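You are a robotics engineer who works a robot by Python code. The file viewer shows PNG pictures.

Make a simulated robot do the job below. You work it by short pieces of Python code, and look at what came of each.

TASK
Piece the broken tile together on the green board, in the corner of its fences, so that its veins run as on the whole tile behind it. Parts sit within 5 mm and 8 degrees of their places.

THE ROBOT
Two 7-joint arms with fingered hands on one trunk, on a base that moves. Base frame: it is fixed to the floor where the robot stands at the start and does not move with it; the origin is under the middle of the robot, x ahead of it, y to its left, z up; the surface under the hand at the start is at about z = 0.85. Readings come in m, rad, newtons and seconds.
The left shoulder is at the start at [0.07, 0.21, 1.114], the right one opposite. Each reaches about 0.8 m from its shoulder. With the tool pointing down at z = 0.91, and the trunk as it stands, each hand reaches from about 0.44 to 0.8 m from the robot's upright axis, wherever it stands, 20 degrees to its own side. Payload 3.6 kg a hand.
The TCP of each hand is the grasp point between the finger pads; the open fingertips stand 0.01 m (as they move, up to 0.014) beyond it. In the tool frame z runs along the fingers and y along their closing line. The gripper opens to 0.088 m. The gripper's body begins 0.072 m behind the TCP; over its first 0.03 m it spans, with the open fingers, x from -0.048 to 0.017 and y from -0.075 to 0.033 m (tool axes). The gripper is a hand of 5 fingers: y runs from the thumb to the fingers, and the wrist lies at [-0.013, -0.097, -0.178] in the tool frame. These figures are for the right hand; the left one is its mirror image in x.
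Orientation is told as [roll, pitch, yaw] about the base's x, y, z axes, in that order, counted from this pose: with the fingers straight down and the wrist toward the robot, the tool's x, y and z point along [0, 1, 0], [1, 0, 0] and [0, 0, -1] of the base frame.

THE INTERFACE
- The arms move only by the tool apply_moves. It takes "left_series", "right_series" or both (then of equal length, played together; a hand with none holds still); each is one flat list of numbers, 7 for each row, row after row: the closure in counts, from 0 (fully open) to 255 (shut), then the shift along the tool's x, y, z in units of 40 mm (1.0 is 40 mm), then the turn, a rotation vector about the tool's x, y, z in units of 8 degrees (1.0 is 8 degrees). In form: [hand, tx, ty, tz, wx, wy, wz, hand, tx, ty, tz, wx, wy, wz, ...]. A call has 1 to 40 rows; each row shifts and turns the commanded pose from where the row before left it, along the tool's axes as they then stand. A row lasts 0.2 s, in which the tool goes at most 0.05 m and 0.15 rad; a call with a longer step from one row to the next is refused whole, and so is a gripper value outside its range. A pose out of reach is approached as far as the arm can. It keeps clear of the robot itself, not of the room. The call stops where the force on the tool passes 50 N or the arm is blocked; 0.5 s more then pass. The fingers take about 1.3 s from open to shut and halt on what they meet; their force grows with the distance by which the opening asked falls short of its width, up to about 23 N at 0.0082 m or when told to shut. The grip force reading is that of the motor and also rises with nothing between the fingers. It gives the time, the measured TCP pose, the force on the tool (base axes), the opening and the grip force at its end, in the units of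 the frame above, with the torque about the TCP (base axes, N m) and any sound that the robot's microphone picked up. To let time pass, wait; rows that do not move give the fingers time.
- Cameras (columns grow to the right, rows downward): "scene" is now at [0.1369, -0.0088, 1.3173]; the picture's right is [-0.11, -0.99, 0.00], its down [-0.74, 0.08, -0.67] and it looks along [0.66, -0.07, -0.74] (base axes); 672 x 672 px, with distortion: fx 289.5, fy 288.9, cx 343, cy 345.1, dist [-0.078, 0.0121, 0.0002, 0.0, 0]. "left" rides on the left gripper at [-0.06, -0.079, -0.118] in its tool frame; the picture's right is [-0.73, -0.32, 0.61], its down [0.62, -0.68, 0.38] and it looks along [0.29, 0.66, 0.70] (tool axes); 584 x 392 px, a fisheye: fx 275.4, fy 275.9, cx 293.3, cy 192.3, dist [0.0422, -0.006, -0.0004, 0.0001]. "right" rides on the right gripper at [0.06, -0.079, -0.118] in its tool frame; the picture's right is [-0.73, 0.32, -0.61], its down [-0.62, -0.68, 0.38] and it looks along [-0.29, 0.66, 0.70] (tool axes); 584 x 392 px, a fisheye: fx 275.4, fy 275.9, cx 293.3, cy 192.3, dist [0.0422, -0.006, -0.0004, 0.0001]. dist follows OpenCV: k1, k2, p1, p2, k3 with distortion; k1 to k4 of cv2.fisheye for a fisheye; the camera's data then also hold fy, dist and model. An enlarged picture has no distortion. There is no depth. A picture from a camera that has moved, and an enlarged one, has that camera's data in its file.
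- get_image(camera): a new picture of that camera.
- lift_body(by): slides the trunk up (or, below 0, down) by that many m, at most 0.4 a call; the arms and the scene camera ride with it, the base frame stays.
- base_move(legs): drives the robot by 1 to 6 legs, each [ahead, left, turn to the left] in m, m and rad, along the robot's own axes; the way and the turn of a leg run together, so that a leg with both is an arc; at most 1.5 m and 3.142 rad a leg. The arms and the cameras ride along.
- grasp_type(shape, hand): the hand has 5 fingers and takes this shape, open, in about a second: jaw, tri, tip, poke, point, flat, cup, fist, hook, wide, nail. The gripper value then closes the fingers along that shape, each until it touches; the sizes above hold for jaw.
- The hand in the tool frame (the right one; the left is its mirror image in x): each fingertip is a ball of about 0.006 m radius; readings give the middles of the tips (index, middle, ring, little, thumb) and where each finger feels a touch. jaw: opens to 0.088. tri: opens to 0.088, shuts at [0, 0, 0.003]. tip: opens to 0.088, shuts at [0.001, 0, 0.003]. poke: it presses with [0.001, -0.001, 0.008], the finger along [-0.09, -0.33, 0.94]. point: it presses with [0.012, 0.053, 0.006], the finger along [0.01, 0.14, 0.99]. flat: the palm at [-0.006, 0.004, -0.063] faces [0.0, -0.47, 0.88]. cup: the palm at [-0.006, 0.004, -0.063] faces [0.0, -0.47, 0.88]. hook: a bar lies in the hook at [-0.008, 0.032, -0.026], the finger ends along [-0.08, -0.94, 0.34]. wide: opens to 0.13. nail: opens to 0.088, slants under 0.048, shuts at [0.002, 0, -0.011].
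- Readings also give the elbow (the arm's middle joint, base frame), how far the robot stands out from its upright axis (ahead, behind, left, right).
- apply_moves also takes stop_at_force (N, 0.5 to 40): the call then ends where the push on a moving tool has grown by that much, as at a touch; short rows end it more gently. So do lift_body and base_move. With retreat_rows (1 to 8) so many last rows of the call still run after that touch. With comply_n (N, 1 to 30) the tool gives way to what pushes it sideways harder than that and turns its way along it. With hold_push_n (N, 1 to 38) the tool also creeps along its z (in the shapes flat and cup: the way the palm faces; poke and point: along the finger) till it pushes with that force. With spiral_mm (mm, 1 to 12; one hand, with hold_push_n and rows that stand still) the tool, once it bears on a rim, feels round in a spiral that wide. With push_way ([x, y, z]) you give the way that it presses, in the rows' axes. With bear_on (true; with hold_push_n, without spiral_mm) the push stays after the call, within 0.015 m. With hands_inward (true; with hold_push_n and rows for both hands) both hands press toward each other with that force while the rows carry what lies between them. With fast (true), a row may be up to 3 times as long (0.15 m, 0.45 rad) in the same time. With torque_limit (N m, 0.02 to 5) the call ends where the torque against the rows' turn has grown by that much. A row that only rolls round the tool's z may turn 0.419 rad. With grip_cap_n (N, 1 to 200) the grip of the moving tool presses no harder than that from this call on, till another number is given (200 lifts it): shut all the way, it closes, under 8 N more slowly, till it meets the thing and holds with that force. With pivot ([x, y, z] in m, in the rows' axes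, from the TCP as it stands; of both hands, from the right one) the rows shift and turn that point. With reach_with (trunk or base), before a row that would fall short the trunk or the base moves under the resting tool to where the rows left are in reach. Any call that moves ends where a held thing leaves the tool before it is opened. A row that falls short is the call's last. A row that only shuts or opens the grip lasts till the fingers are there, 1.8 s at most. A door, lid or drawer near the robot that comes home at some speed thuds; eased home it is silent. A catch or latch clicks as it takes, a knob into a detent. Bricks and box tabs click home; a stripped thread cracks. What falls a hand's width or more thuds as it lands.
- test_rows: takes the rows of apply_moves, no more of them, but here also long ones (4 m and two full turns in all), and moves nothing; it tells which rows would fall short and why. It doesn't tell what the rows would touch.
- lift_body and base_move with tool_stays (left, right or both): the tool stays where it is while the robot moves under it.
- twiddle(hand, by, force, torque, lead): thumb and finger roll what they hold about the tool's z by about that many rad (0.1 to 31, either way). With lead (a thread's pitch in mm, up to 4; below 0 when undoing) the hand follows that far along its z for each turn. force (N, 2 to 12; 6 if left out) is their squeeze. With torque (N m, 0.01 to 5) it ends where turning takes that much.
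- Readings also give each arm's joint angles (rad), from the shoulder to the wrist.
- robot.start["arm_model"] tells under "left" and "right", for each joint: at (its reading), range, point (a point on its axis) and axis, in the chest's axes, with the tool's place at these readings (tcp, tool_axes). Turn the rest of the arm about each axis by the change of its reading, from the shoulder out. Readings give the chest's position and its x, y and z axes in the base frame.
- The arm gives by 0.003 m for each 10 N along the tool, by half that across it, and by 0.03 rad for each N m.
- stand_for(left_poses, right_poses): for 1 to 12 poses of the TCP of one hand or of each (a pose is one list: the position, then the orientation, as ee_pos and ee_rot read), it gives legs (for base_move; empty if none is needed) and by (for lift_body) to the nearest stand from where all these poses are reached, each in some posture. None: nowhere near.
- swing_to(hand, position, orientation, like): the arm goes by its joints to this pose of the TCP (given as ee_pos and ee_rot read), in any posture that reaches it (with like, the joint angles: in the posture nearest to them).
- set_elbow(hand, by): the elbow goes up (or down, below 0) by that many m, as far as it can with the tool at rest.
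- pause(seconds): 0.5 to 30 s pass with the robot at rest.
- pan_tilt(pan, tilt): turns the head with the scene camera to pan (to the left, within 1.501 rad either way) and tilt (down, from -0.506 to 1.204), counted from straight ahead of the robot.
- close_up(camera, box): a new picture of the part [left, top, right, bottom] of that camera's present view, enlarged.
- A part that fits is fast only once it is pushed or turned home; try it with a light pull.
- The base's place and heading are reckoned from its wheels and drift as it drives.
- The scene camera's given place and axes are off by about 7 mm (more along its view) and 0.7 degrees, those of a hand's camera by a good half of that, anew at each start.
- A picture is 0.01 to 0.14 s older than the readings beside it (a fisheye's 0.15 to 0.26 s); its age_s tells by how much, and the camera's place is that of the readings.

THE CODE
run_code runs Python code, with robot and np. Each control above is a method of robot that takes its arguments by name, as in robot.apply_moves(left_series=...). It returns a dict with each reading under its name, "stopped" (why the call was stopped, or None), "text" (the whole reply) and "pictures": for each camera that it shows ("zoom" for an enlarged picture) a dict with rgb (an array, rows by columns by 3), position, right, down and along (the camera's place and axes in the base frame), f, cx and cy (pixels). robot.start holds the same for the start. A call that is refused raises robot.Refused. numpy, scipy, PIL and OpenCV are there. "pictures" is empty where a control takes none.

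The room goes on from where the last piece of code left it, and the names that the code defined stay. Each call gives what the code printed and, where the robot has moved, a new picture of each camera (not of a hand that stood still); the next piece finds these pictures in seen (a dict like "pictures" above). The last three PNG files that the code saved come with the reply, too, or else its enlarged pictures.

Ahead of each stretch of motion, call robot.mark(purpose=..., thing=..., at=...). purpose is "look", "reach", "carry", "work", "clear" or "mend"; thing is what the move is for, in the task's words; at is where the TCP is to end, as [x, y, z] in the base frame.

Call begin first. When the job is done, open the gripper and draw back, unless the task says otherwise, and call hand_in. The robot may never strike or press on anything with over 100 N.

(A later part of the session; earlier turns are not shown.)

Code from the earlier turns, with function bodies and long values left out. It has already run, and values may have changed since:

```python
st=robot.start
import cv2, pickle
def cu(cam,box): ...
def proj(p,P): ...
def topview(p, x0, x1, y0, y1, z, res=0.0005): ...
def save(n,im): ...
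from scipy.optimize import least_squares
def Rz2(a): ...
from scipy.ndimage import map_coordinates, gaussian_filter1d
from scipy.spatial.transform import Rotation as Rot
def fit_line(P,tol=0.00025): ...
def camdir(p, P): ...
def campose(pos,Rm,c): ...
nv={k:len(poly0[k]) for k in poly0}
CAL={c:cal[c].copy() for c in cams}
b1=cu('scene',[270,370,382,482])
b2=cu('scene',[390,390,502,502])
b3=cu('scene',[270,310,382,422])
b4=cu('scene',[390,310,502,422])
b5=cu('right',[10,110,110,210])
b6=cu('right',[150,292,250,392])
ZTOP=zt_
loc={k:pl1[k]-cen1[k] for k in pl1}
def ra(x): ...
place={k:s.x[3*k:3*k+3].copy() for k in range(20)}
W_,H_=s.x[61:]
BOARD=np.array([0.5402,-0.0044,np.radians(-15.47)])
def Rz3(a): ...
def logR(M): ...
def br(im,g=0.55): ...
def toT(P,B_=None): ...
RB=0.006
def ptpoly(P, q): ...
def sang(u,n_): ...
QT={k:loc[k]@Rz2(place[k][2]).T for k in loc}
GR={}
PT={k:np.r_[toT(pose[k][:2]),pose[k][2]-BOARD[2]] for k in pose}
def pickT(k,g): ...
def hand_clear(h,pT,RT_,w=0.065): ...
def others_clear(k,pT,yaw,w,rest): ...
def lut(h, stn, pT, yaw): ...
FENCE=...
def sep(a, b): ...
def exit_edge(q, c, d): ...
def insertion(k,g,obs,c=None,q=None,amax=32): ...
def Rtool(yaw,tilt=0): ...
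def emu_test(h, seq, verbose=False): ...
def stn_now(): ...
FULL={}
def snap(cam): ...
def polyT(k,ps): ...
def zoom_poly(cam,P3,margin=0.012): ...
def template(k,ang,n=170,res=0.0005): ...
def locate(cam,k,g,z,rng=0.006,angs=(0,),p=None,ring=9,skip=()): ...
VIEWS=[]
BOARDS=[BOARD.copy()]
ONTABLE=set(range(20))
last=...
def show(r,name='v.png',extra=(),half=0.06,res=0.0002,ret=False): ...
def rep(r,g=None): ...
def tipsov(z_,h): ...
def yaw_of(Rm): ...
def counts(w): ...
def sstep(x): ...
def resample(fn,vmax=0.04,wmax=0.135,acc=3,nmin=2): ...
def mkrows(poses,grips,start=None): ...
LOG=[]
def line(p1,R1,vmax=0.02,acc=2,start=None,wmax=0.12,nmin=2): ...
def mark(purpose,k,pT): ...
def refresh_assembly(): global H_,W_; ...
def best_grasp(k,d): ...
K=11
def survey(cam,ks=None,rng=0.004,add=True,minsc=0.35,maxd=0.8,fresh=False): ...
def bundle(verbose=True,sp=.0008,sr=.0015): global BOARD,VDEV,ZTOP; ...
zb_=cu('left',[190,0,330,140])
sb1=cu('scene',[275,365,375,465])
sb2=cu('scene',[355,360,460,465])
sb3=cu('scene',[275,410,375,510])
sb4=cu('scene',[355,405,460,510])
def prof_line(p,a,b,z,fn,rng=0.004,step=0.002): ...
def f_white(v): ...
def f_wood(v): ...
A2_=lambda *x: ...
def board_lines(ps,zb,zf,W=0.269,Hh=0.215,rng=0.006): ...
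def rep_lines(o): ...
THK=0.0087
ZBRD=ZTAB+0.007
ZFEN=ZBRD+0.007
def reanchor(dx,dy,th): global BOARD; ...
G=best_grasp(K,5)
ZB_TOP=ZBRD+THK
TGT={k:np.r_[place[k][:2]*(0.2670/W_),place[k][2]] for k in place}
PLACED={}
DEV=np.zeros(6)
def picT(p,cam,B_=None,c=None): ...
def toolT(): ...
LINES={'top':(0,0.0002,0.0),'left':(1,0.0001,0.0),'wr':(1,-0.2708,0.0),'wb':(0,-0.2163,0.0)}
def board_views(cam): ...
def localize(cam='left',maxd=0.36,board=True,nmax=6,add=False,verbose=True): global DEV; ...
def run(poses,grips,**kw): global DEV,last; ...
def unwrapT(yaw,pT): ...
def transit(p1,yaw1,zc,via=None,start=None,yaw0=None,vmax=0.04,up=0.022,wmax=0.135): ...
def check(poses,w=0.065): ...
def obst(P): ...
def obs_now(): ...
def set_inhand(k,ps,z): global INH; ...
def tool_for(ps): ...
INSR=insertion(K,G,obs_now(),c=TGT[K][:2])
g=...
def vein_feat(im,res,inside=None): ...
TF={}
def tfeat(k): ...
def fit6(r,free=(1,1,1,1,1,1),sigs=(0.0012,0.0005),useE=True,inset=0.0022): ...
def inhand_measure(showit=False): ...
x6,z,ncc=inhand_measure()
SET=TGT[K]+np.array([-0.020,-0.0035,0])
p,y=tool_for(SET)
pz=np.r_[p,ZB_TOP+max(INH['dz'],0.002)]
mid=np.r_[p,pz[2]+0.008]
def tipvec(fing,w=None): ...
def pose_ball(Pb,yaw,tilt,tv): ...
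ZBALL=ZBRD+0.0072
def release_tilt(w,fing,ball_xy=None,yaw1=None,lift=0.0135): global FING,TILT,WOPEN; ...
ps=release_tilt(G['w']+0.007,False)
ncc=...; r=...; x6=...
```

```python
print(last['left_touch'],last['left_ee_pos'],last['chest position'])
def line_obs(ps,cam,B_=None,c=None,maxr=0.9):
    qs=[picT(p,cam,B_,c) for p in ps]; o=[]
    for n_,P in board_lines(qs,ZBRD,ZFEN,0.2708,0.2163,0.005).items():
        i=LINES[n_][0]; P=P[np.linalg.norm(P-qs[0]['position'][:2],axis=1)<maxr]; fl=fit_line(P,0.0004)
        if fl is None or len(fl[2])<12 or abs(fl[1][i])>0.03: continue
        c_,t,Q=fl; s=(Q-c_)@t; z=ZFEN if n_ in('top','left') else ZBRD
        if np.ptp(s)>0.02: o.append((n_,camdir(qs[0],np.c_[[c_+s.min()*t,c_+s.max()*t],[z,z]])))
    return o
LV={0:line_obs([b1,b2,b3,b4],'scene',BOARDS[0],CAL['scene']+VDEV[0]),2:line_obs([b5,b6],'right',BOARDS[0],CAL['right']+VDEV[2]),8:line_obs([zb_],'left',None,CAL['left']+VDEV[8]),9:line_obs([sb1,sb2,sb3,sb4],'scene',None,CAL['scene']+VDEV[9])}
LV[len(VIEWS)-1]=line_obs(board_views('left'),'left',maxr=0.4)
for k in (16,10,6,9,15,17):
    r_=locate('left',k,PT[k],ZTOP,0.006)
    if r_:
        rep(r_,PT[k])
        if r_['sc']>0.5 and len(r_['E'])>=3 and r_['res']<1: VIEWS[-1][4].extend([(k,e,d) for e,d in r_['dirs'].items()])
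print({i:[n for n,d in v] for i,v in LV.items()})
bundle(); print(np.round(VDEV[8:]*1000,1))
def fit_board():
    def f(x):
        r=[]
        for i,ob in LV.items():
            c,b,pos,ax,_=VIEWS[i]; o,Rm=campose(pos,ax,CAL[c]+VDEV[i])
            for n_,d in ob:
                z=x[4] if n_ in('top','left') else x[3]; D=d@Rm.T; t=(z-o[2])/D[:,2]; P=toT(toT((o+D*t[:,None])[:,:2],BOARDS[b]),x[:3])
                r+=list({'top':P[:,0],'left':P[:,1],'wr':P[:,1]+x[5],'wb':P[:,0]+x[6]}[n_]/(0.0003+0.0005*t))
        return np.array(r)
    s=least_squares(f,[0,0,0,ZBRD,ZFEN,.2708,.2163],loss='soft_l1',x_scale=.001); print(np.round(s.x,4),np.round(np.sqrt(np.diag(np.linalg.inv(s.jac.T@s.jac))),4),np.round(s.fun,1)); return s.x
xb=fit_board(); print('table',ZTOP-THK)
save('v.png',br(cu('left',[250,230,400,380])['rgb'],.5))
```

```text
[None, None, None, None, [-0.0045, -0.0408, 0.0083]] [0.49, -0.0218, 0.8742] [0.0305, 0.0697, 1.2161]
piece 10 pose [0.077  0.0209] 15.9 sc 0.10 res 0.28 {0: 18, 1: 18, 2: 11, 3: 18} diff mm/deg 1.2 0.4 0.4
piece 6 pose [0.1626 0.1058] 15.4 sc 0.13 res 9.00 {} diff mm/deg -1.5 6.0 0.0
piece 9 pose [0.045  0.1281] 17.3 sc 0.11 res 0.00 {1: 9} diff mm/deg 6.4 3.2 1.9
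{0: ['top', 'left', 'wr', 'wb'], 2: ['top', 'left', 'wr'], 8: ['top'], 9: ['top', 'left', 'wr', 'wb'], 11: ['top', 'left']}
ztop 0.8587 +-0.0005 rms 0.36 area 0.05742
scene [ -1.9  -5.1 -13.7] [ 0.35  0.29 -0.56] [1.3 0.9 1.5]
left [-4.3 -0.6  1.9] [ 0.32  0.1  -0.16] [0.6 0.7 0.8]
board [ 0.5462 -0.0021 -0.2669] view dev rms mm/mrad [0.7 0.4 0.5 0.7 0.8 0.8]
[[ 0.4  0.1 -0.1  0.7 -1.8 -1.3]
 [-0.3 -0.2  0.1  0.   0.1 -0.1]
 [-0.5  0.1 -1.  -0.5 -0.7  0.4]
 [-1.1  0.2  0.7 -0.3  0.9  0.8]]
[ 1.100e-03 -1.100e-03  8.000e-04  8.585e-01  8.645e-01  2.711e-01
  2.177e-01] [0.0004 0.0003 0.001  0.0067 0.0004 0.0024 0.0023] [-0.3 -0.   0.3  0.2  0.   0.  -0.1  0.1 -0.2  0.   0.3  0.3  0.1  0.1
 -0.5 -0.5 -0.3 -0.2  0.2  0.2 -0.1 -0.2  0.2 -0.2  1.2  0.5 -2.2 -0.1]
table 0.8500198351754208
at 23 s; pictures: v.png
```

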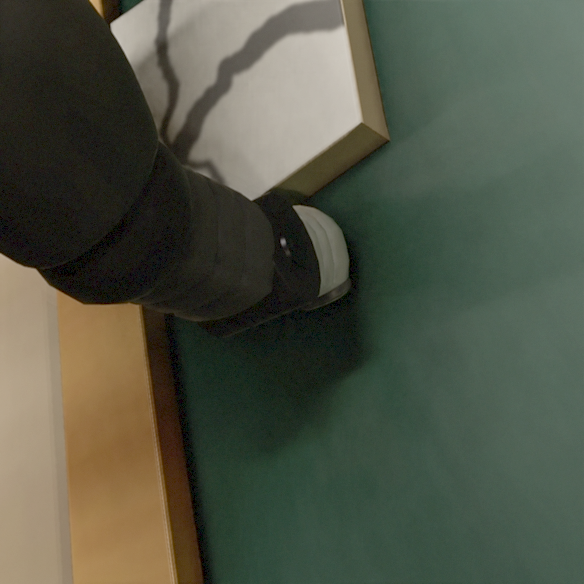

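```python
reanchor(*xb[:3]); ZTAB=0.850; ZBRD=0.858; ZFEN=0.8643; ZB_TOP=ZBRD+THK; ZBALL=ZBRD+0.0075
LINES={'top':(0,0.0,0.0),'left':(1,0.0,0.0),'wr':(1,-0.2710,0.0),'wb':(0,-0.2174,0.0)}
refresh_assembly(); TF.clear()
TGT={k:np.r_[place[k][:2]*(1+0.0012/W_),place[k][2]] for k in place}
def measure(k,g,z=None,rng=0.004,angs=(0,),ring=9,free=(1,1,1,0,0,0),cam='left',skip=(),p=None):
    z=ZB_TOP if z is None else z
    r=locate(cam,k,g,z,rng,angs,ring=ring,skip=skip,p=p)
    if r is None: return None
    for it in range(2):
        x6,ncc=fit6(r,free,sigs=(0.0012,0.0005) if it==0 else (0.0005,)); Q=polyT(k,x6[:3]); bad=[]
        if free[3]: o=r['q']['position']; Q=o[:2]+(Q-o[:2])*(z-o[2])/(z+x6[3]-o[2])
        for e,(ends,n_) in r['E'].items():
            a,b=Q[e],Q[(e+1)%nv[k]]; t=(b-a)/np.linalg.norm(b-a)
            if np.abs((ends[:,:2]-a)@[t[1],-t[0]]).max()>0.0011: bad.append(e)
        r['pose']=x6[:3]; r['x6']=x6; r['ncc']=ncc
        if not bad: break
        for e in bad: r['E'].pop(e); r['dirs'].pop(e)
    return r
def rep6(r,g=None,nm=''):
    print(nm,'#%d'%r['k'],np.round(r['pose'][:2]*1000,1),'%.1f'%np.degrees(r['pose'][2]),'ncc %.2f'%r['ncc'],'dz %.1f'%(r['x6'][3]*1000),'edges',list(r['E']),'' if g is None else 'diff mm/deg %.1f %.1f %.1f'%tuple((r['pose']-g)*[1000,1000,57.3]))
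localize()
r=measure(K,SET,free=(1,1,1,1,0,0)); rep6(r,TGT[K]); r=measure(K,SET); rep6(r,TGT[K])
def plan_push(k,ps,goal,over=0.0008):
    """pusher path that takes the shard from ps to goal, on a line through its middle"""
    D=goal[:2]-ps[:2]; L=np.linalg.norm(D); d=D/L; q=polyT(k,ps)
    i,Pc,nn,em=exit_edge(q,ps[:2],-d)
    P,Rm=toolT(); tv=tipvec(FING); B0=P+Rm@tv; y=yaw_of(Rm)
    yy=y
    if FING:
        t=np.array(last['left_fingertips']); sl=np.arctan2(t[1,1]-t[0,1],t[1,0]-t[0,0])
        yy=np.arctan2(nn[1],nn[0])+sl; yy=y+(yy-y+np.pi)%(2*np.pi)-np.pi
    Bc=Pc+nn*RB; gap=(B0[:2]-Bc)@nn; Ba=Bc-d*np.clip(gap/max(-d@nn,.5)*0.4,0.0012,0.003); Be=Bc+d*(L+over)
    print('push %.1f mm, %.0f deg off the edge normal, corner %.1f mm, gap %.1f, side shift %.1f, yaw change %.1f'%(L*1000,sang(-d,nn),em*1000,gap*1000,((Ba-B0[:2])@[-nn[1],nn[0]])*1000,np.degrees(yy-y)))
    o=[]; n0=int(np.ceil(max(np.linalg.norm(Ba-B0[:2])/0.005,abs(yy-y)/0.1,1)))
    for j in range(1,n0+1): f_=j/n0; o.append(pose_ball(np.r_[B0[:2]+(Ba-B0[:2])*f_,ZBALL],y+(yy-y)*f_,TILT,tv))
    Lt=np.linalg.norm(Be-Ba); ss=[Lt,Lt-0.001,Lt-0.003]
    while ss[-1]>0.0045: ss.append(ss[-1]-0.0042)
    for s_ in [x for x in ss[::-1] if x>0]: o.append(pose_ball(np.r_[Ba+d*s_,ZBALL],yy,TILT,tv))
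    return o
ps=plan_push(K,r['pose'],TGT[K]+[0,0.0008,0])
if check(ps):
    mark('work',K,ps[-1][0]); run(ps,counts(WOPEN),stop_at_force=12); localize(add=True)
    r=measure(K,TGT[K]); rep6(r,TGT[K]); P,Rm=toolT(); Bl=P+Rm@tipvec(FING); print('ball',np.round(Bl,4),'gap',ptpoly(Bl[:2],polyT(K,r['pose']))[0]-RB,last.get('left_touch'))
    show(r,extra=FENCE)
```

```text
gap,W,H [-0.00032  0.2664   0.21322] 1.306658596342766
loc [14, 'top', 'left'] dev [-1.4  0.5  1.  -0.3  1.7  1.6] rms 0.46 tcp [-0.0487 -0.0304  0.8745]
 #11 [-46.6 -29.8] 106.2 ncc 1.00 dz 1.0 edges [0, 1, 3] diff mm/deg -21.0 -4.3 -0.6
 #11 [-45.8 -29.2] 106.3 ncc 1.00 dz 0.0 edges [0, 1, 3] diff mm/deg -20.2 -3.7 -0.5
push 20.7 mm, -6 deg off the edge normal, corner 15.3 mm, gap 5.9, side shift 4.0, yaw change 0.0
check n=9 clear 99 mm reach ok
t 25.0 n9 stop None | err mm [-2.4 -1.3 -0.7] mrad [ 1  0 -2] | F [-4.2, -0.8, 6.7] gap 0.0585 grip 0.0 touch [4]
loc ['top', 'left'] dev [-0.1  0.2 -0.  -0.2  0.1 -0.3] rms 0.24 tcp [-0.0241 -0.0299  0.8746]
 #11 [-26.6 -27. ] 108.4 ncc 1.00 dz 0.0 edges [0, 1, 3] diff mm/deg -1.0 -1.6 1.6
ball [-0.0594 -0.034   0.8658] gap [0.00052372] [None, None, None, None, [-0.0029, -0.0395, 0.008]]
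at 25 s; pictures: scene, left, v.png
```

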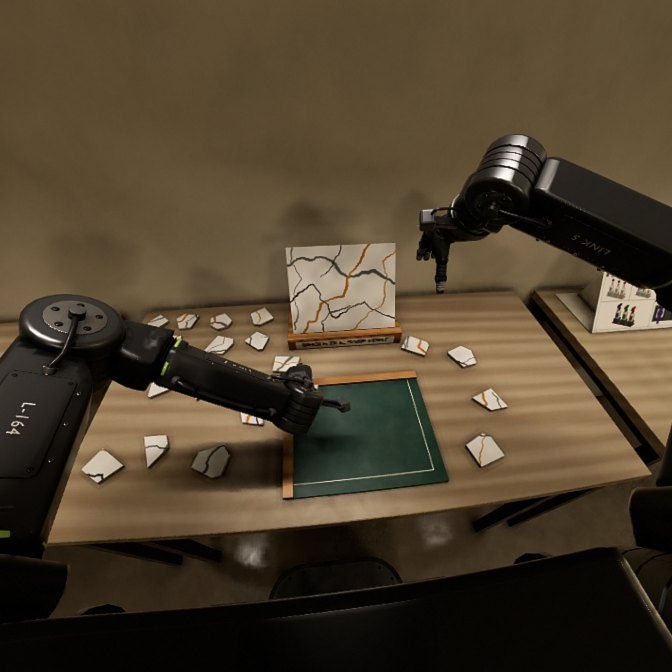

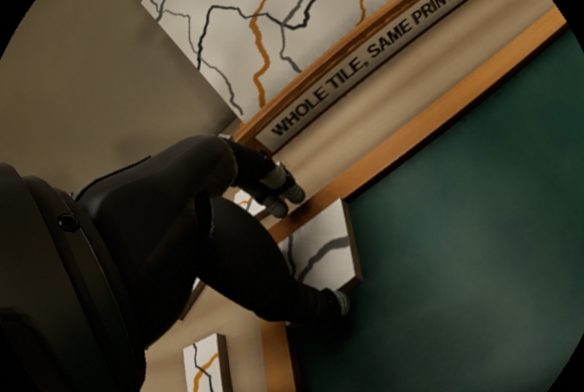

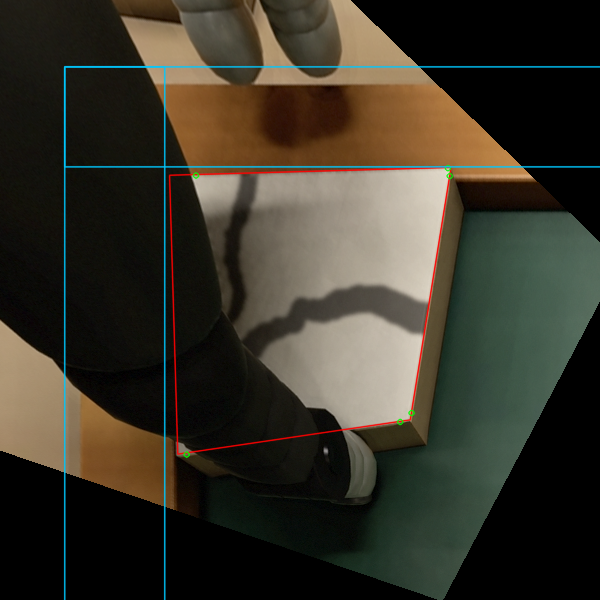

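```python
PLACED[K]=r['pose'].copy()
def cmdT():
    P,Rm=toolT(); F=Rz3(-BOARD[2])@np.array(last['left_ft_force'])
    if np.linalg.norm(F)<2.0: return P,Rm
    f=Rm.T@F; return P-Rm@(f*[.00015,.00015,.0003]),Rm
def mkrows(poses,grips,start=None):
    p0,Rm0=cmdT() if start is None else start; o=[]
    grips=np.broadcast_to(grips,(len(poses),))
    for (p,Rm),g in zip(poses,grips):
        o+=[g,*((Rm0.T@(p-p0))/0.04),*(logR(Rm0.T@Rm)/np.radians(8))]; p0,Rm0=p,Rm
    return [float(x) for x in o]
ZPICK=0.8603; ZPLACE=ZPICK+0.008
def options(k,sa=None,sb=None,qmax=21,ds=None,test=True,mmin=0.03):
    sa=stn_now() if sa is None else np.array(sa,float); sb=sa if sb is None else np.array(sb,float); obs=obs_now(); o=[]
    for d in (GR[k] if ds is None else ds):
        if d in GR[k] and GR[k][d]['q']>qmax: continue
        g=GR[k].get(d) or best_grasp(k,d); p,y=pickT(k,g)
        cl=lambda s_:np.array([[*s_[:3],np.clip(s_[3],0,.2)]])
        m=(lut('left',cl(sa),p,y)[0],lut('left',cl(sb),TGT[k][:2]+g['c'],g['phi'])[0])
        if min(m)<mmin: continue
        g=best_grasp(k,d); p,y=pickT(k,g); ins=insertion(k,g,obs,c=TGT[k][:2])
        if not ins: continue
        c1=hand_clear('left',np.r_[p,ZPICK],Rtool(y),g['w']+.012); c2=others_clear(k,p,y,g['w']+.014,ONTABLE)
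        if c1<0: continue
        q=TGT[k][:2]+g['c']; s_=q+ins['d']*ins['l']; tl=np.radians(11)*(1 if ins['fing'] else -1); ph=g['phi']
        seq=[(sa,np.r_[p,ZPICK+.04],y,0),(sa,np.r_[p,ZPICK],y,0),(sa,np.r_[p,ZPICK+.04],y,0),(sb,np.r_[s_,ZPLACE+.03],ph,0),(sb,np.r_[s_,ZPLACE],ph,0),(sb,np.r_[s_,ZPLACE+.006],ph,tl),(sb,np.r_[q,ZPLACE+.006],ph,tl),(sb,np.r_[q,ZPLACE+.035],ph,0)]
        ok=emu_test('left',seq) if test else (None,'')
        print('#%d place %d pick %d q%d w%d m %.2f %.2f clr %d %d | ins l%d dir%d an%d %s |'%(k,d,(np.degrees(y)+180)%360-180,g['q'],g['w']*1000,*m,c1*1000,c2*1000,ins['l']*1000,np.degrees(np.arctan2(ins['d'][1],ins['d'][0])),ins['an'],'F' if ins['fing'] else 'T'),ok[0],'' if ok[0] else str(ok[1])[:110])
print(stn_now())
options(15,mmin=-0.02); options(5,qmax=11); options(13,mmin=-.05)
save('v.png',np.zeros((8,8,3),np.uint8))
```

```text
[-0.5205674  -0.06245525  0.00311079  0.0969    ]
#15 place -120 pick -47 q19 w62 m 0.17 0.43 clr 245 41 | ins l19 dir-117 an11 F | True 
#15 place -115 pick -42 q15 w62 m 0.14 0.48 clr 245 40 | ins l19 dir-117 an11 F | True 
#15 place -80 pick -7 q20 w57 m -0.01 0.71 clr 253 49 | ins l20 dir-117 an11 F | True 
#15 place 60 pick 132 q19 w62 m 0.05 0.10 clr 207 44 | ins l19 dir-117 an11 T | False ([0, 1, 2, 3, 5], 'row 2: joint 6, 7 at its end (1 is at the shoulder); short by 0.101 m and 0.977 rad')
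#15 place 65 pick 137 q14 w62 m 0.05 0.08 clr 211 42 | ins l19 dir-117 an11 T | False ([0, 1, 2, 3, 5, 6], 'row 2: joint 6, 7 at its end (1 is at the shoulder); short by 0.104 m and 1.065 rad')
#15 place 70 pick 142 q19 w63 m 0.05 0.06 clr 210 40 | ins l19 dir-115 an14 T | False ([0, 1, 2, 3, 5, 6], 'row 2: joint 6, 7 at its end (1 is at the shoulder); short by 0.03 m and 0.314 rad')
#5 place 5 pick -22 q9 w59 m 0.34 0.22 clr 119 20 | ins l19 dir-175 an9 T | True 
#5 place 10 pick -17 q4 w58 m 0.36 0.20 clr 119 19 | ins l19 dir-172 an7 T | True 
#5 place 15 pick -12 q8 w58 m 0.39 0.19 clr 118 17 | ins l19 dir-165 an0 T | True 
#5 place 80 pick 52 q9 w54 m 0.29 0.05 clr 70 27 | ins l17 dir-100 an4 T | True 
#5 place 85 pick 57 q4 w54 m 0.25 0.03 clr 67 30 | ins l17 dir-95 an0 T | True 
#13 place -20 pick 93 q20 w47 m -0.04 0.47 clr 246 26 | ins l17 dir167 an12 T | False ([0, 2, 3], 'row 2: joint 3, 6 at its end (1 is at the shoulder); short by 0.037 m and 0.157 rad')
#13 place -15 pick 98 q15 w45 m -0.05 0.43 clr 245 25 | ins l17 dir167 an12 T | False ([0, 2, 3], 'row 2: joint 3, 6 at its end (1 is at the shoulder); short by 0.037 m and 0.192 rad')
#13 place -10 pick 103 q10 w44 m -0.05 0.39 clr 246 25 | ins l17 dir170 an9 T | False ([0, 2, 3], 'row 2: joint 3, 6 at its end (1 is at the shoulder); short by 0.036 m and 0.175 rad')
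#13 place -5 pick 108 q5 w44 m -0.05 0.36 clr 248 25 | ins l17 dir172 an7 T | False ([0, 2, 3], 'row 2: joint 3, 6 at its end (1 is at the shoulder); short by 0.036 m and 0.192 rad')
at 25 s; pictures: scene, v.png
```

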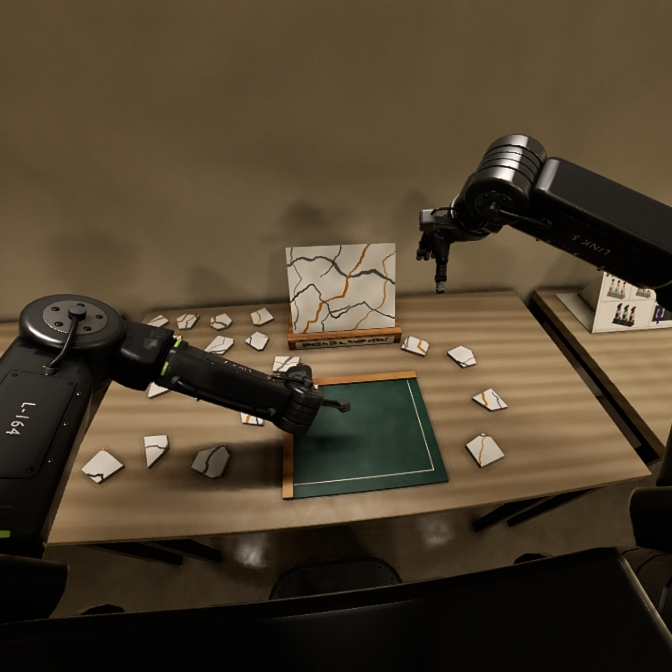

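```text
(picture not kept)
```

```python
def retreat_then(path_fn):
    """leave the pushed shard: back off 1.5 mm and rise, then go on along path_fn(start)"""
    P,Rm=toolT(); u=Rtool(yaw_of(Rm))[:,1]*(1 if FING else -1); P1=P+u*0.002+[0,0,0.004]
    return [(P1,Rm)]+path_fn((P1,Rm))
def run_long(poses,grips,**kw):
    grips=np.broadcast_to(grips,(len(poses),))
    while len(poses)>40:
        n_=len(poses)//2; run(poses[:n_],grips[:n_],**kw); poses,grips=poses[n_:],grips[n_:]
    return run(poses,grips,**kw)
def reach(k,d,zc=0.905,via=None,extra=0.016,retreat=True,g=None,go=True):
    global K,G,WPICK
    K=k; G=best_grasp(k,d) if g is None else g; p,y=pickT(k,G); WPICK=G['w']+extra
    print('grasp w %.1f l %.0f an'%(G['w']*1000,G['l']*1000),np.round(G['an']),'pick yaw %.0f'%np.degrees(unwrapT(y,p)))
    fn=lambda s_:transit(np.r_[p,0.878],y,zc,via,start=s_)
    path=retreat_then(fn) if retreat else fn(None)
    if not check(path,WPICK) or not go: return False
    g0=counts(last['left_finger_gap']); gr=[g0 if i<3 else counts(WPICK) for i in range(len(path))]
    if abs(g0-counts(WPICK))<10: gr=[counts(WPICK)]*len(path) if not retreat else gr
    mark('reach',k,np.r_[p,ZPICK]); run_long(path,gr); return last['stopped'] is None
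def grasp(cap=9,add=True):
    global PICKED
    localize(add=add); r=measure(K,PT[K],ZTOP); rep6(r,PT[K],'target'); assert r['ncc']>0.85
    old=PT[K].copy(); PT[K]=r['pose'].copy(); p,y=pickT(K,G); PT[K]=old; P,Rm=toolT(); y=unwrapT(y,p); R1=Rtool(y)
    print('correction mm',np.round((p-P[:2])*1000,1),'deg %.1f'%np.degrees(y-unwrapT(yaw_of(Rm),P)))
    ps=[(np.r_[P[:2]+(p-P[:2])*f_,z],R1) for f_,z in ((0.7,P[2]-0.003),(1,0.870),(1,0.8655),(1,0.8625),(1,0.861),(1,ZPICK))]
    run(ps,counts(WPICK),stop_at_force=3)
    if last['stopped'] and toolT()[0][2]>0.8645: print('stopped high'); return False
    return close(r['pose'],cap)
def close(ps,cap=9):
    global last,DEV
    rows=[counts(WPICK-0.006),0,0,0,0,0,0, 255,0,0,0,0,0,0]
    last=robot.apply_moves(left_series=rows[7:],grip_cap_n=cap); FULL['left']=last['pictures'].get('left') or snap('left'); DEV=np.zeros(6)
    print('closed gap %.4f (w %.4f) grip %.1f F %s'%(last['left_finger_gap'],G['w'],last['left_gripper_force'],last['left_ft_force']),last.get('left_touch'))
    ONTABLE.discard(K); localize()
    r=measure(K,ps,ZTOP,0.005,angs=(-6,-3,0,3,6),free=(1,1,1,1,1,1)); rep6(r,ps,'gripped'); print('tilt',np.round(np.degrees(r['x6'][4:]),1))
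    set_inhand(K,r['pose'],ZTOP+r['x6'][3]); print('inh',np.round(INH['xy']*1000,1),'dz %.1f'%(INH['dz']*1000)); show(r,res=0.0003)
    return sum(x is not None for x in last.get('left_touch',[]))>=2 and r['ncc']>0.8
if reach(15,-115): print(grasp())
```

```text
grasp w 62.4 l 0 an [  2. -14.  14.] pick yaw -42
check n=11 clear 99 mm reach ok
t 28.6 n11 stop None | err mm [ 0.5 -0.8 -0.5] mrad [  4 -11   4] | F [-0.7, 0.4, -0.4] gap 0.0780 grip 0.2 touch []
loc [15, 14, 'left', 'wb'] dev [-1.5 -0.3  0.1 -0.8 -1.5 -0.3] rms 0.41 tcp [-0.1548  0.1598  0.8786]
target #15 [-159.3  162.6] 15.3 ncc 0.99 dz 0.0 edges [0, 1, 2, 3, 4] diff mm/deg 0.0 -0.0 -0.2
correction mm [-1.8  0.4] deg -0.5
t 30.8 n6 stop stopped in row 6 (left hand): the force on the tool changed by as much as was asked; the commanded pose now lies on the row's line, as far along as the tool got | err mm [-0.6  1.  -0. ] mrad [-9 -2 -4] | F [-0.9, -1.0, 1.9] gap 0.0779 grip 0.0 touch [1]
closed gap 0.0576 (w 0.0624) grip 8.8 F [-0.1, 0.5, 0.8] [[-0.0066, 0.0332, 0.0032], [0.0064, 0.0374, 0.0043], None, None, [0.0001, -0.0301, 0.0025]]
loc [14, 'left', 'wb'] dev [ 0.3  0.2  0.4 -0.2 -0.4  0.3] rms 0.23 tcp [-0.157   0.1614  0.8597]
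gripped #15 [-158.1  162.1] 14.4 ncc 0.93 dz -0.8 edges [0, 1, 2] diff mm/deg 1.2 -0.5 -0.9
tilt [0.2 0.4]
inh [-1.3 -0.2] dz 1.8
True
at 32 s; pictures: scene, left, v.png
```

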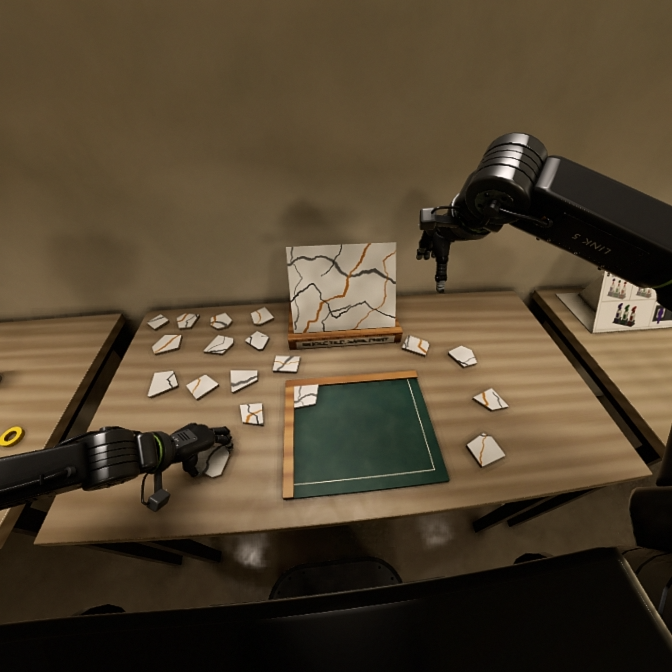

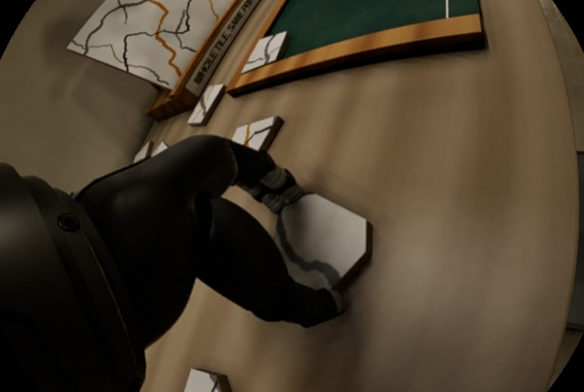

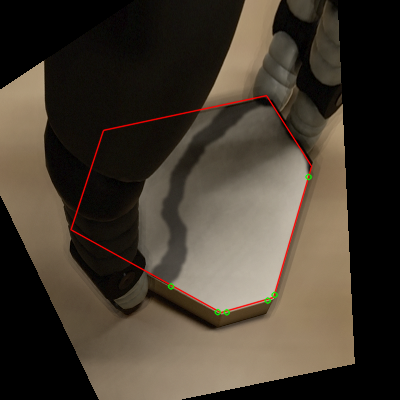

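```python
def insertion(k,g,obs,c=None,q=None,amax=32,ms=0.0028,mt=0.0095):
    c=place[k][:2] if c is None else c; q=QT[k]+c if q is None else q
    obs=[o for o in obs if sep(o,q)<0.05]; best=None
    tips=g['tips']+c+np.array([g['u'],g['u'],-g['u']])*0.003
    s0=[min(sep(o,q),0) for o in obs]
    def free(a):
        d=np.array([np.cos(a),np.sin(a)]); return all(sep(o,q+l*d)>s_-0.0003 for o,s_ in zip(obs,s0) for l in (0.005,0.015))
    for a in np.radians(np.arange(-210,-59,2.5)):
        d=np.array([np.cos(a),np.sin(a)]); cu_=d@g['u']
        if abs(cu_)<np.cos(np.radians(45)) or not free(a): continue
        i,P,nn,em=exit_edge(q,c,d); an=abs(sang(d,nn)); fing=cu_>0
        if an>amax or em<(0.0075 if fing else 0.0035): continue
        for l in np.arange(0.010,0.040,0.001):
            if all(sep(o,q+l*d)>ms and ptpoly(tips+l*d,o)[0].min()>mt for o in obs): break
        else: continue
        t_=np.array([-nn[1],nn[0]]); pp=P+nn*RB+(np.array([[.007],[-.007]])*t_ if fing else 0)
        if any(ptpoly(pp,o)[0].min()<0.0085 for o in obs): continue
        shift=np.linalg.norm(np.atleast_2d(pp).mean(0)-(tips[:2].mean(0) if fing else tips[2]))
        cost=l*1000+max(an-12,0)*0.5+shift*200+(0 if fing else 2)
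        if best is None or cost<best['cost']: best=dict(cost=cost,d=d,l=l,an=an,fing=fing,edge=i,shift=shift)
    return best
def held_geo():
    # grasp as it came about, in the frame of the placed shard
    y=TGT[K][2]-INH['th']; u=np.array([np.cos(y),np.sin(y)]); v=np.array([-u[1],u[0]]); c=-Rz2(y)@INH['xy']; hw=G['w']/2+RB+0.0005
    return dict(u=u,v=v,c=c,tips=np.array([c+hw*u+.007*v,c+hw*u-.007*v,c-hw*u]),phi=y,w=G['w'])
def plan_set(**kw):
    global SET,INSR
    INSR=insertion(K,held_geo(),obs_now(),c=TGT[K][:2],**kw); SET=TGT[K]+np.r_[INSR['d']*INSR['l'],0]
    print('set-down %.0f mm towards %.0f deg, %.0f off normal, %s pushes'%(INSR['l']*1000,np.degrees(np.arctan2(INSR['d'][1],INSR['d'][0])),INSR['an'],'fingers' if INSR['fing'] else 'thumb'))
def scene_check(ks=None,update=True,rng=0.004):
    snap('scene'); o={}
    for k in (list(PLACED) if ks is None else ks):
        r=measure(k,PLACED[k],cam='scene',rng=rng,ring=0)
        if r and r['ncc']>0.9: o[k]=r['pose']
    print('scene:',' '.join('%d:(%.1f %.1f %.1f)'%(k,*((p-TGT[k])*[1000,1000,57.3])) for k,p in o.items()))
    if update: PLACED.update(o)
    return o
def carry(zc=0.905,via=None,hover=0.017,**kw):
    plan_set(**kw); p,y=tool_for(SET); pz=np.r_[p,ZB_TOP+INH['dz']+hover]; path=transit(pz,y,zc,via)
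    if not check(path,G['w']): return False
    mark('carry',K,pz-[0,0,hover]); run_long(path,255)
    return last['stopped'] is None
def neighbours(k,maxn=3,pos=None):
    q=polyT(k,TGT[k] if pos is None else pos); return [j for j in sorted(PLACED,key=lambda j:sep(polyT(j,TGT[j]),q)) if j!=k and sep(polyT(j,TGT[j]),q)<0.004][:maxn+2]
def look_neighbours(update=False):
    o={}
    for j in neighbours(K):
        r=measure(j,PLACED[j],ring=0,rng=0.003)
        if r and r['ncc']>0.9: o[j]=r['pose']
    print('neighbours vs record:',' '.join('%d:(%.1f %.1f %.1f)'%(k,*((p-PLACED[k])*[1000,1000,57.3])) for k,p in o.items()))
    if update: PLACED.update(o)
    return o
def board_pic(name='v.png',cam='left',c=None,half=0.07,res=0.0003,polys=()):
    c=TGT[K][:2] if c is None else c; P3=np.array([[c[0]+a*half*.75,c[1]+b*half*.75,ZB_TOP] for a,b in ((1,1),(1,-1),(-1,-1),(-1,1))])
    p=zoom_poly(cam,P3,0.005) or FULL[cam]; im,_=topview(picT(p,cam),c[0]-half,c[0]+half,c[1]-half,c[1]+half,ZB_TOP,res); im=br(im,.7).copy()
    px=lambda P:np.int32(np.stack([(c[1]+half-P[:,1])/res-.5,(c[0]+half-P[:,0])/res-.5],1)*16)
    for q in polys: cv2.polylines(im,[px(q)],True,(0,200,255),1,cv2.LINE_AA,4)
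    save(name,im)
scene_check()
if carry():
    localize(add=True); x6,z,ncc=inhand_measure(); look_neighbours(); board_pic(polys=obs_now())
```

```text
scene: 11:(-1.4 -0.8 0.9)
set-down 24 mm towards -118 deg, 12 off normal, fingers pushes
check n=13 clear 131 mm reach ok
t 36.2 n13 stop None | err mm [-0.8  1.3 -0.6] mrad [2 4 0] | F [-0.3, 0.4, -0.3] gap 0.0555 grip 9.0 touch [0, 1, 4]
loc ['left', 'wr', 'wb'] dev [-1.5  1.3  0.4 -1.1 -0.4 -0.2] rms 0.35 tcp [-0.0443 -0.0991  0.885 ]
in hand: diff [-0.1  0.4 -2.6] dz 1.1 tilt [-0.   0.8] ncc 0.98 {0: 19, 1: 17, 2: 48, 4: 12}
neighbours vs record:
at 36 s; pictures: scene, left, v.png
```

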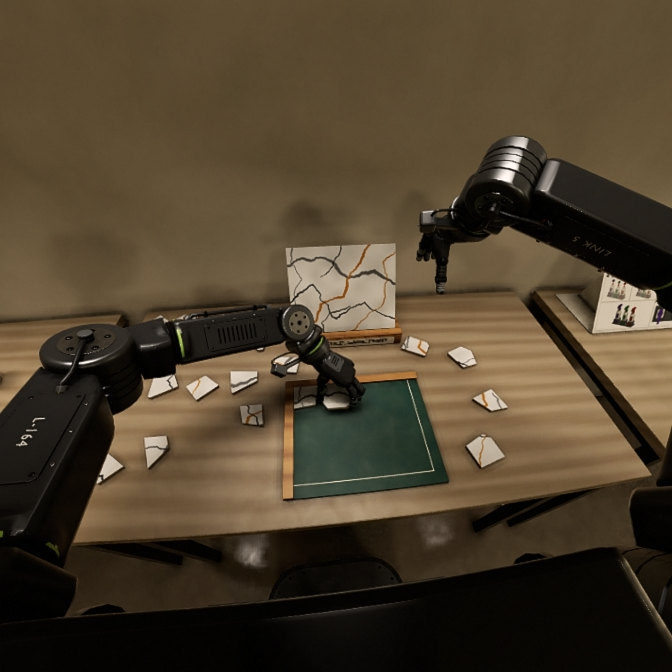

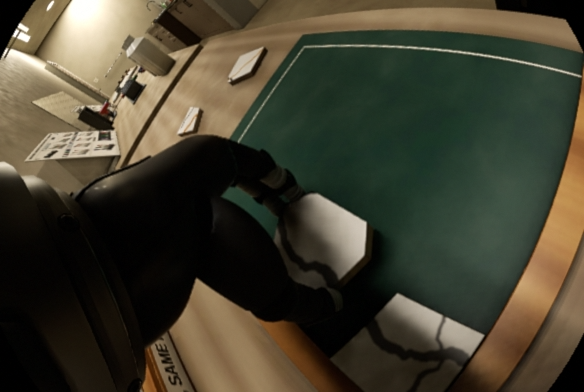

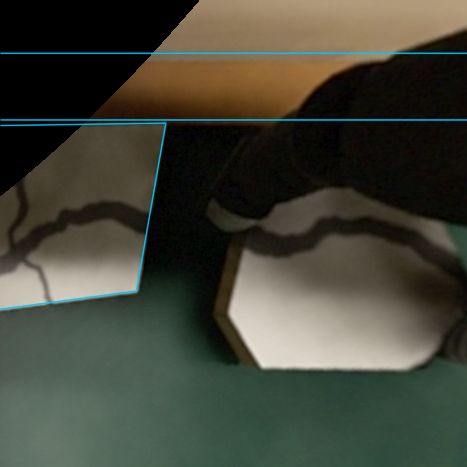

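```python
def zoom_poly(cam,P3,margin=0.012):
    f=picT(FULL[cam],cam); c=P3.mean(0); Q=c+(P3-c)*(1+margin/np.linalg.norm(P3-c,axis=1,keepdims=True))
    if ((Q-f['position'])@f['along']).min()<0.02: return None
    h,w=f['rgb'].shape[:2]; uc=proj(f,c)
    if not(0<uc[0]<w and 0<uc[1]<h): return None
    uv=np.clip(proj(f,Q),0,[w,h]); m=(uv.min(0)+uv.max(0))/2; hf=min(max(np.ptp(uv,axis=0).max()/2+3,48 if cam!='scene' else 52),h/2-1)
    l=np.clip(m[0]-hf,0,w-2*hf); t=np.clip(m[1]-hf,0,h-2*hf)
    return cu(cam,[l,t,l+2*hf,t+2*hf])
def setdown(x6,z,**kw):
    set_inhand(K,x6[:3],z); plan_set(**kw); p,y=tool_for(SET); y=unwrapT(y,p); R1=Rtool(y); P,Rm=toolT()
    low=np.abs((loc[K]@Rz2(x6[2]).T)@x6[4:6]).max(); zt_=ZB_TOP+INH['dz']+low*0.5
    zt_=max(zt_,ZBRD+0.0102); print('correction',np.round((p-P[:2])*1000,1),'z %.4f'%zt_)
    ps=[(np.r_[P[:2]+(p-P[:2])*f_,z_],Rot.from_rotvec(logR(Rm@R1.T)*(1-f_)).as_matrix()@R1) for f_,z_ in ((0.6,P[2]-0.002),(1,zt_+0.011),(1,zt_+0.0065),(1,zt_+0.003),(1,zt_+0.001),(1,zt_-0.0003))]
    mark('carry',K,ps[-1][0]); run(ps,255,stop_at_force=3); localize()
    return toolT()[0][2]<zt_+0.003
def release():
    ps=release_tilt(G['w']+0.006,bool(INSR['fing']))
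    if not check(ps,WOPEN): return None
    mark('work',K,ps[-1][0]); run(ps,counts(WOPEN)); localize(add=True)
    r=measure(K,SET,rng=0.005,angs=(-4,0,4),free=(1,1,1,1,0,0)); dz=r['x6'][3]; r=measure(K,r['pose'],rng=0.002); rep6(r,SET,'released')
    P,Rm=toolT(); print('dz %.1f  ball z %.1f  other tip clear %.1f'%(dz*1000,((P+Rm@tipvec(FING))[2]-ZBRD)*1000,((P+Rm@tipvec(not FING))[2]-ZBRD-RB)*1000))
    return r
if setdown(x6,z):
    r=release(); look_neighbours(); board_pic(polys=obs_now()+[polyT(K,r['pose'])])
```

```text
set-down 24 mm towards -118 deg, 12 off normal, fingers pushes
correction [-1.1 -1. ] z 0.8682
t 37.9 n6 stop None | err mm [ 0.6 -0.8 -1.8] mrad [-4  6 -3] | F [0.9, -0.2, 0.5] gap 0.0555 grip 8.9 touch [0, 1, 4]
loc ['left', 'wr', 'wb'] dev [-0.6 -0.7 -1.1  0.3  0.1 -0.7] rms 0.27 tcp [-0.0451 -0.1007  0.8676]
check n=5 clear 122 mm reach ok
t 40.3 n5 stop None | err mm [-1.4 -1.1 -0.2] mrad [ 0 -5 -1] | F [0.0, -0.6, 3.1] gap 0.0687 grip 0.0 touch [1]
loc ['top', 'left', 'wr', 'wb'] dev [-0.2  1.3 -0.5  0.2  0.4 -2.5] rms 0.36 tcp [-0.0459 -0.1021  0.8754]
released #15 [-45.8 -98.4] 303.1 ncc 0.99 dz 0.0 edges [0, 1, 2, 3] diff mm/deg -0.7 -0.0 0.5
dz 0.0  ball z 7.4  other tip clear 16.9
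neighbours vs record: 11:(0.3 0.0 0.0)
at 40 s; pictures: scene, left, v.png
```

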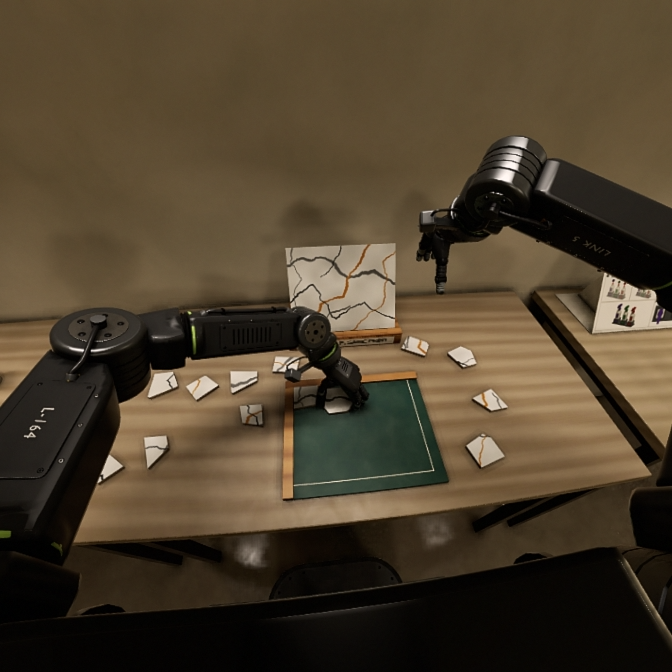

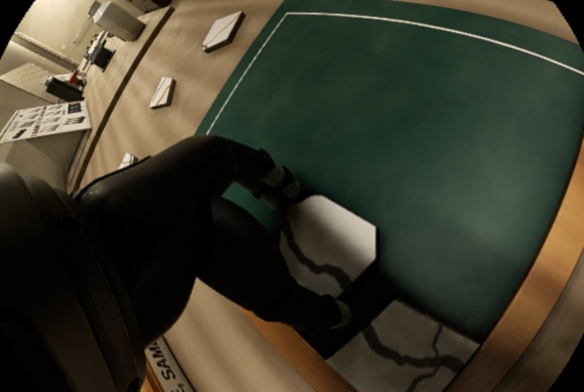

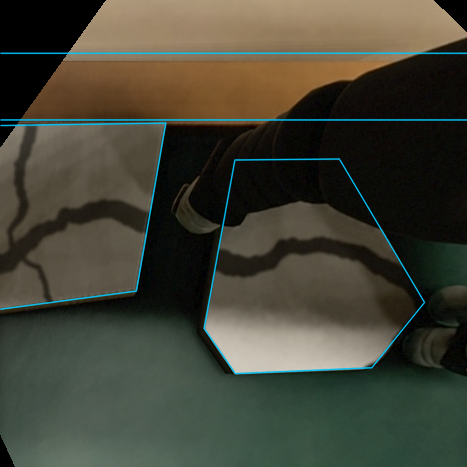

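```python
ZBALL=ZBRD+0.0085
def push(r,over=0.0010,bias=(0,0),fmax=8):
    ps=plan_push(K,r['pose'],TGT[K]+np.r_[bias,0],over)
    if not check(ps,WOPEN): return None
    mark('work',K,ps[-1][0]); run(ps,counts(WOPEN),stop_at_force=fmax); localize()
    r=measure(K,TGT[K],ring=0,rng=0.005); rep6(r,TGT[K],'pushed'); PLACED[K]=r['pose'].copy()
    P,Rm=toolT(); t=np.array(last['left_fingertips']); Bl=P+(t[:2] if FING else t[4:])@Rm.T
    print('tip gap',np.round((ptpoly(Bl[:,:2],polyT(K,r['pose']))[0]-RB)*1000,1),'ball z',np.round((Bl[:,2]-ZBRD)*1000,1),last.get('left_touch'))
    o=look_neighbours(update=True); print('errors',' '.join('%d:(%.1f %.1f %.1f)'%(k,*((PLACED[k]-TGT[k])*[1000,1000,57.3])) for k in [K,*o]))
    board_pic(); return r
r=push(r,bias=(0.0005,0.0003))
```

```text
push 24.9 mm, -9 deg off the edge normal, corner 10.2 mm, gap 2.0, side shift -7.9, yaw change -13.5
check n=11 clear 119 mm reach ok
t 43.2 n11 stop None | err mm [-1.1 -1.5 -0. ] mrad [-2  0  0] | F [-2.0, -2.1, 0.2] gap 0.0689 grip 0.1 touch [0, 1]
loc ['left', 'wr', 'wb'] dev [ 0.1  0.2 -0.5 -0.6  0.5 -0.2] rms 0.20 tcp [-0.0307 -0.0786  0.8766]
pushed #15 [-34.8 -77.8] 303.6 ncc 1.00 dz 0.0 edges [1, 2] diff mm/deg -0.8 -0.6 1.0
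tip gap [-0.8 -1.1] ball z [8.9 8.7] [[-0.0073, 0.0366, 0.0037], [0.0069, 0.0381, 0.0036], None, None, None]
neighbours vs record: 11:(0.4 0.1 -0.0)
errors 15:(-0.8 -0.6 1.0) 11:(-1.0 -0.7 0.8)
at 43 s; pictures: scene, left, v.png
```

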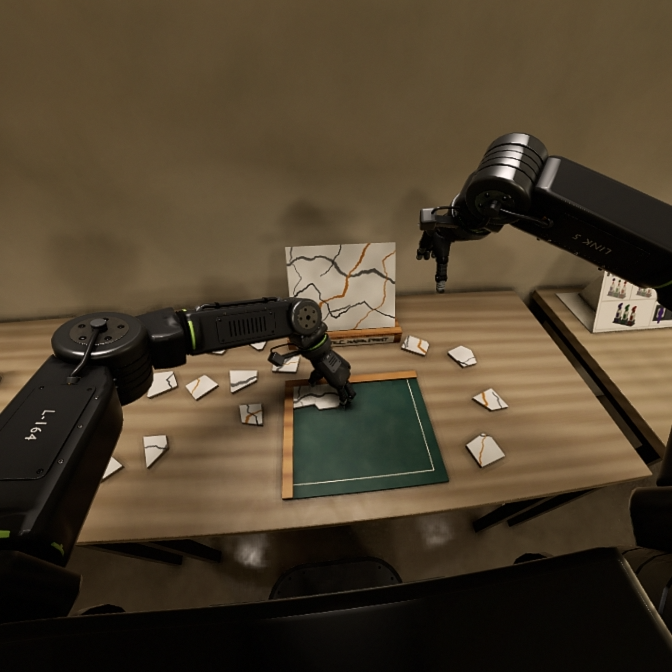

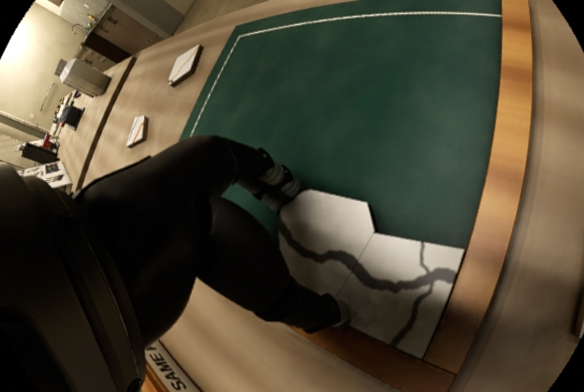

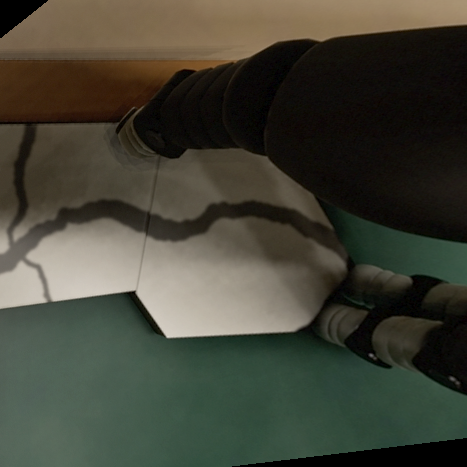

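```python
def hover_check():
    global HOV
    localize(add=True); P,Rm=toolT(); y=yaw_of(Rm); g=np.r_[P[:2]+Rz2(y)@INH['xy'],y+INH['th']]
    r=measure(K,g,P[2]-INH['dz'],0.005,angs=(-6,-3,0,3,6),free=(1,1,1,1,1,1)); rep6(r,g,'held'); x6=r['x6']; print('tilt',np.round(np.degrees(x6[4:]),1))
    HOV=(x6,r['z']+x6[3]); look_neighbours()
    nt=sum(x is not None for x in last.get('left_touch',[]))
    return r['ncc']>0.9 and np.linalg.norm((x6[:3]-g)[:2])<0.005 and np.degrees(np.hypot(*x6[4:]))<6 and nt>=2
def fetch(k,d,via1=None,via2=None,zc1=0.905,zc2=0.905,retreat=True,extra=0.016,**kw):
    if not reach(k,d,zc1,via1,retreat=retreat,extra=extra): return False
    if not grasp(): return False
    scene_check(neighbours(k))
    if not carry(zc2,via2,**kw): return False
    ok=hover_check(); board_pic(polys=obs_now()); return ok
def lay(over=0.0010,bias=(0.0003,0.0003),**kw):
    if not setdown(*HOV,**kw): print('set-down stopped high'); board_pic(polys=obs_now()); return False
    r=release()
    if r is None or r['ncc']<0.9 or np.linalg.norm((r['pose']-SET)[:2])>0.004 or abs(r['pose'][2]-SET[2])>0.1: print('check release'); board_pic(polys=obs_now()); return False
    return push(r,over,bias) is not None
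print(fetch(5,10))
```

```text
grasp w 58.7 l 0 an [-3. -3.  5.] pick yaw -18
check n=18 clear 35 mm reach ok
t 48.2 n18 stop None | err mm [-0.4 -0.2  3.3] mrad [ 9  1 -7] | F [0.1, 0.1, -0.7] gap 0.0737 grip 0.0 touch []
loc [5, 6, 3, 4] dev [-0.   1.7  0.3 -0.4 -1.1 -1.1] rms 0.42 tcp [0.1567 0.2025 0.8806]
target #5 [157.1 201.3] 15.5 ncc 1.00 dz 0.0 edges [0, 1, 2, 3, 4] diff mm/deg -0.1 0.0 0.0
correction mm [ 0.9 -1.3] deg 0.3
t 49.6 n6 stop None | err mm [ 0.2 -1.5 -0.2] mrad [0 4 0] | F [0.9, 0.9, 0.3] gap 0.0734 grip 0.0 touch [1]
closed gap 0.0545 (w 0.0587) grip 8.8 F [-0.1, -0.8, 2.1] [[-0.0065, 0.0294, 0.003], [0.0076, 0.0316, 0.0057], None, None, [-0.0002, -0.0291, 0.0026]]
loc [6, 3, 4] dev [-1.   0.5 -0.5 -0.9 -0.8 -2. ] rms 0.41 tcp [0.1572 0.2012 0.86  ]
gripped #5 [157.3 201.8] 14.8 ncc 1.00 dz -0.2 edges [0, 1, 2, 3] diff mm/deg 0.1 0.5 -0.7
tilt [0.  0.1]
inh [-0.1  0.5] dz 1.5
scene: 11:(-1.1 -0.2 0.0)
set-down 21 mm towards -170 deg, 5 off normal, thumb pushes
check n=13 clear 82 mm reach ok
t 55.0 n13 stop None | err mm [ 1.1 -2.5  2.7] mrad [-5 -2  1] | F [0.1, 0.4, -0.5] gap 0.0545 grip 8.6 touch [0, 1, 4]
loc [10, 'top', 'left', 'wr', 'wb'] dev [ 1.3  0.1 -0.  -0.3 -1.1 -0.3] rms 0.35 tcp [-0.1023 -0.0335  0.8872]
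held #5 [-102.2  -33.4] 44.1 ncc 1.00 dz 0.1 edges [0, 1, 2, 3] diff mm/deg 0.3 -0.4 0.9
tilt [-0.5 -0.5]
neighbours vs record: 
True
at 55 s; pictures: scene, left, v.png
```

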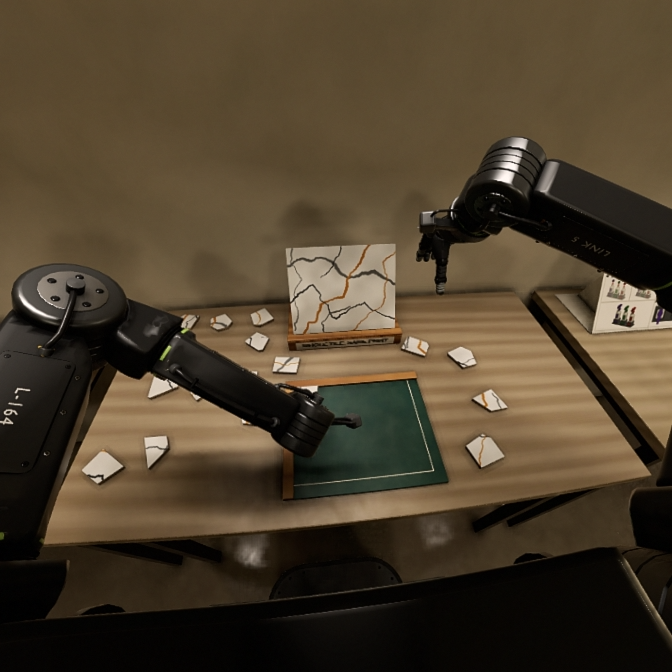

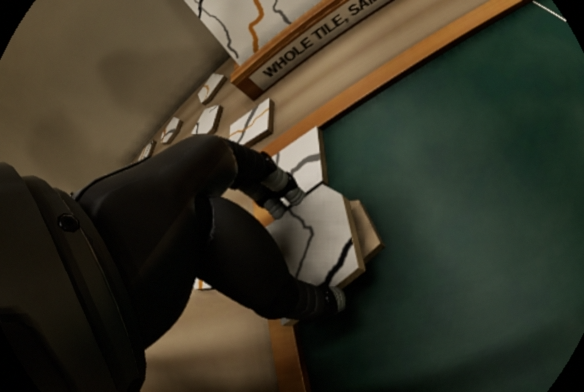

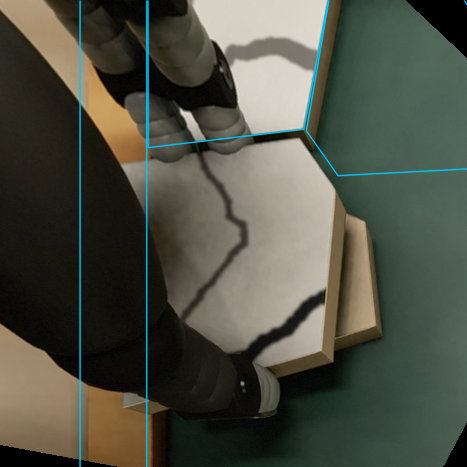

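```python
a=cu('left',[250,110,450,350]); snap('right'); snap('scene')
print(LOG[-3][2]['time_s'],[ (l[2]['time_s'],{k:v for k,v in l[2].items() if k not in st}) for l in LOG[-4:-2]])
save('a.png',br(a['rgb'],.7)); save('b.png',br(cu('right',[0,120,200,320])['rgb'],.7)); save('c.png',br(cu('scene',[130,290,400,520])['rgb'],.7))
```

```text
48.2 [(43.2, {'left_touch': [[-0.0073, 0.0366, 0.0037], [0.0069, 0.0381, 0.0036], None, None, None], "left joints allow a turn about the tool's z of": [0.698, -0.698]}), (48.2, {"left joints allow a turn about the tool's z of": [0.0, 0.0]})]
at 55 s; pictures: a.png, b.png, c.png
```

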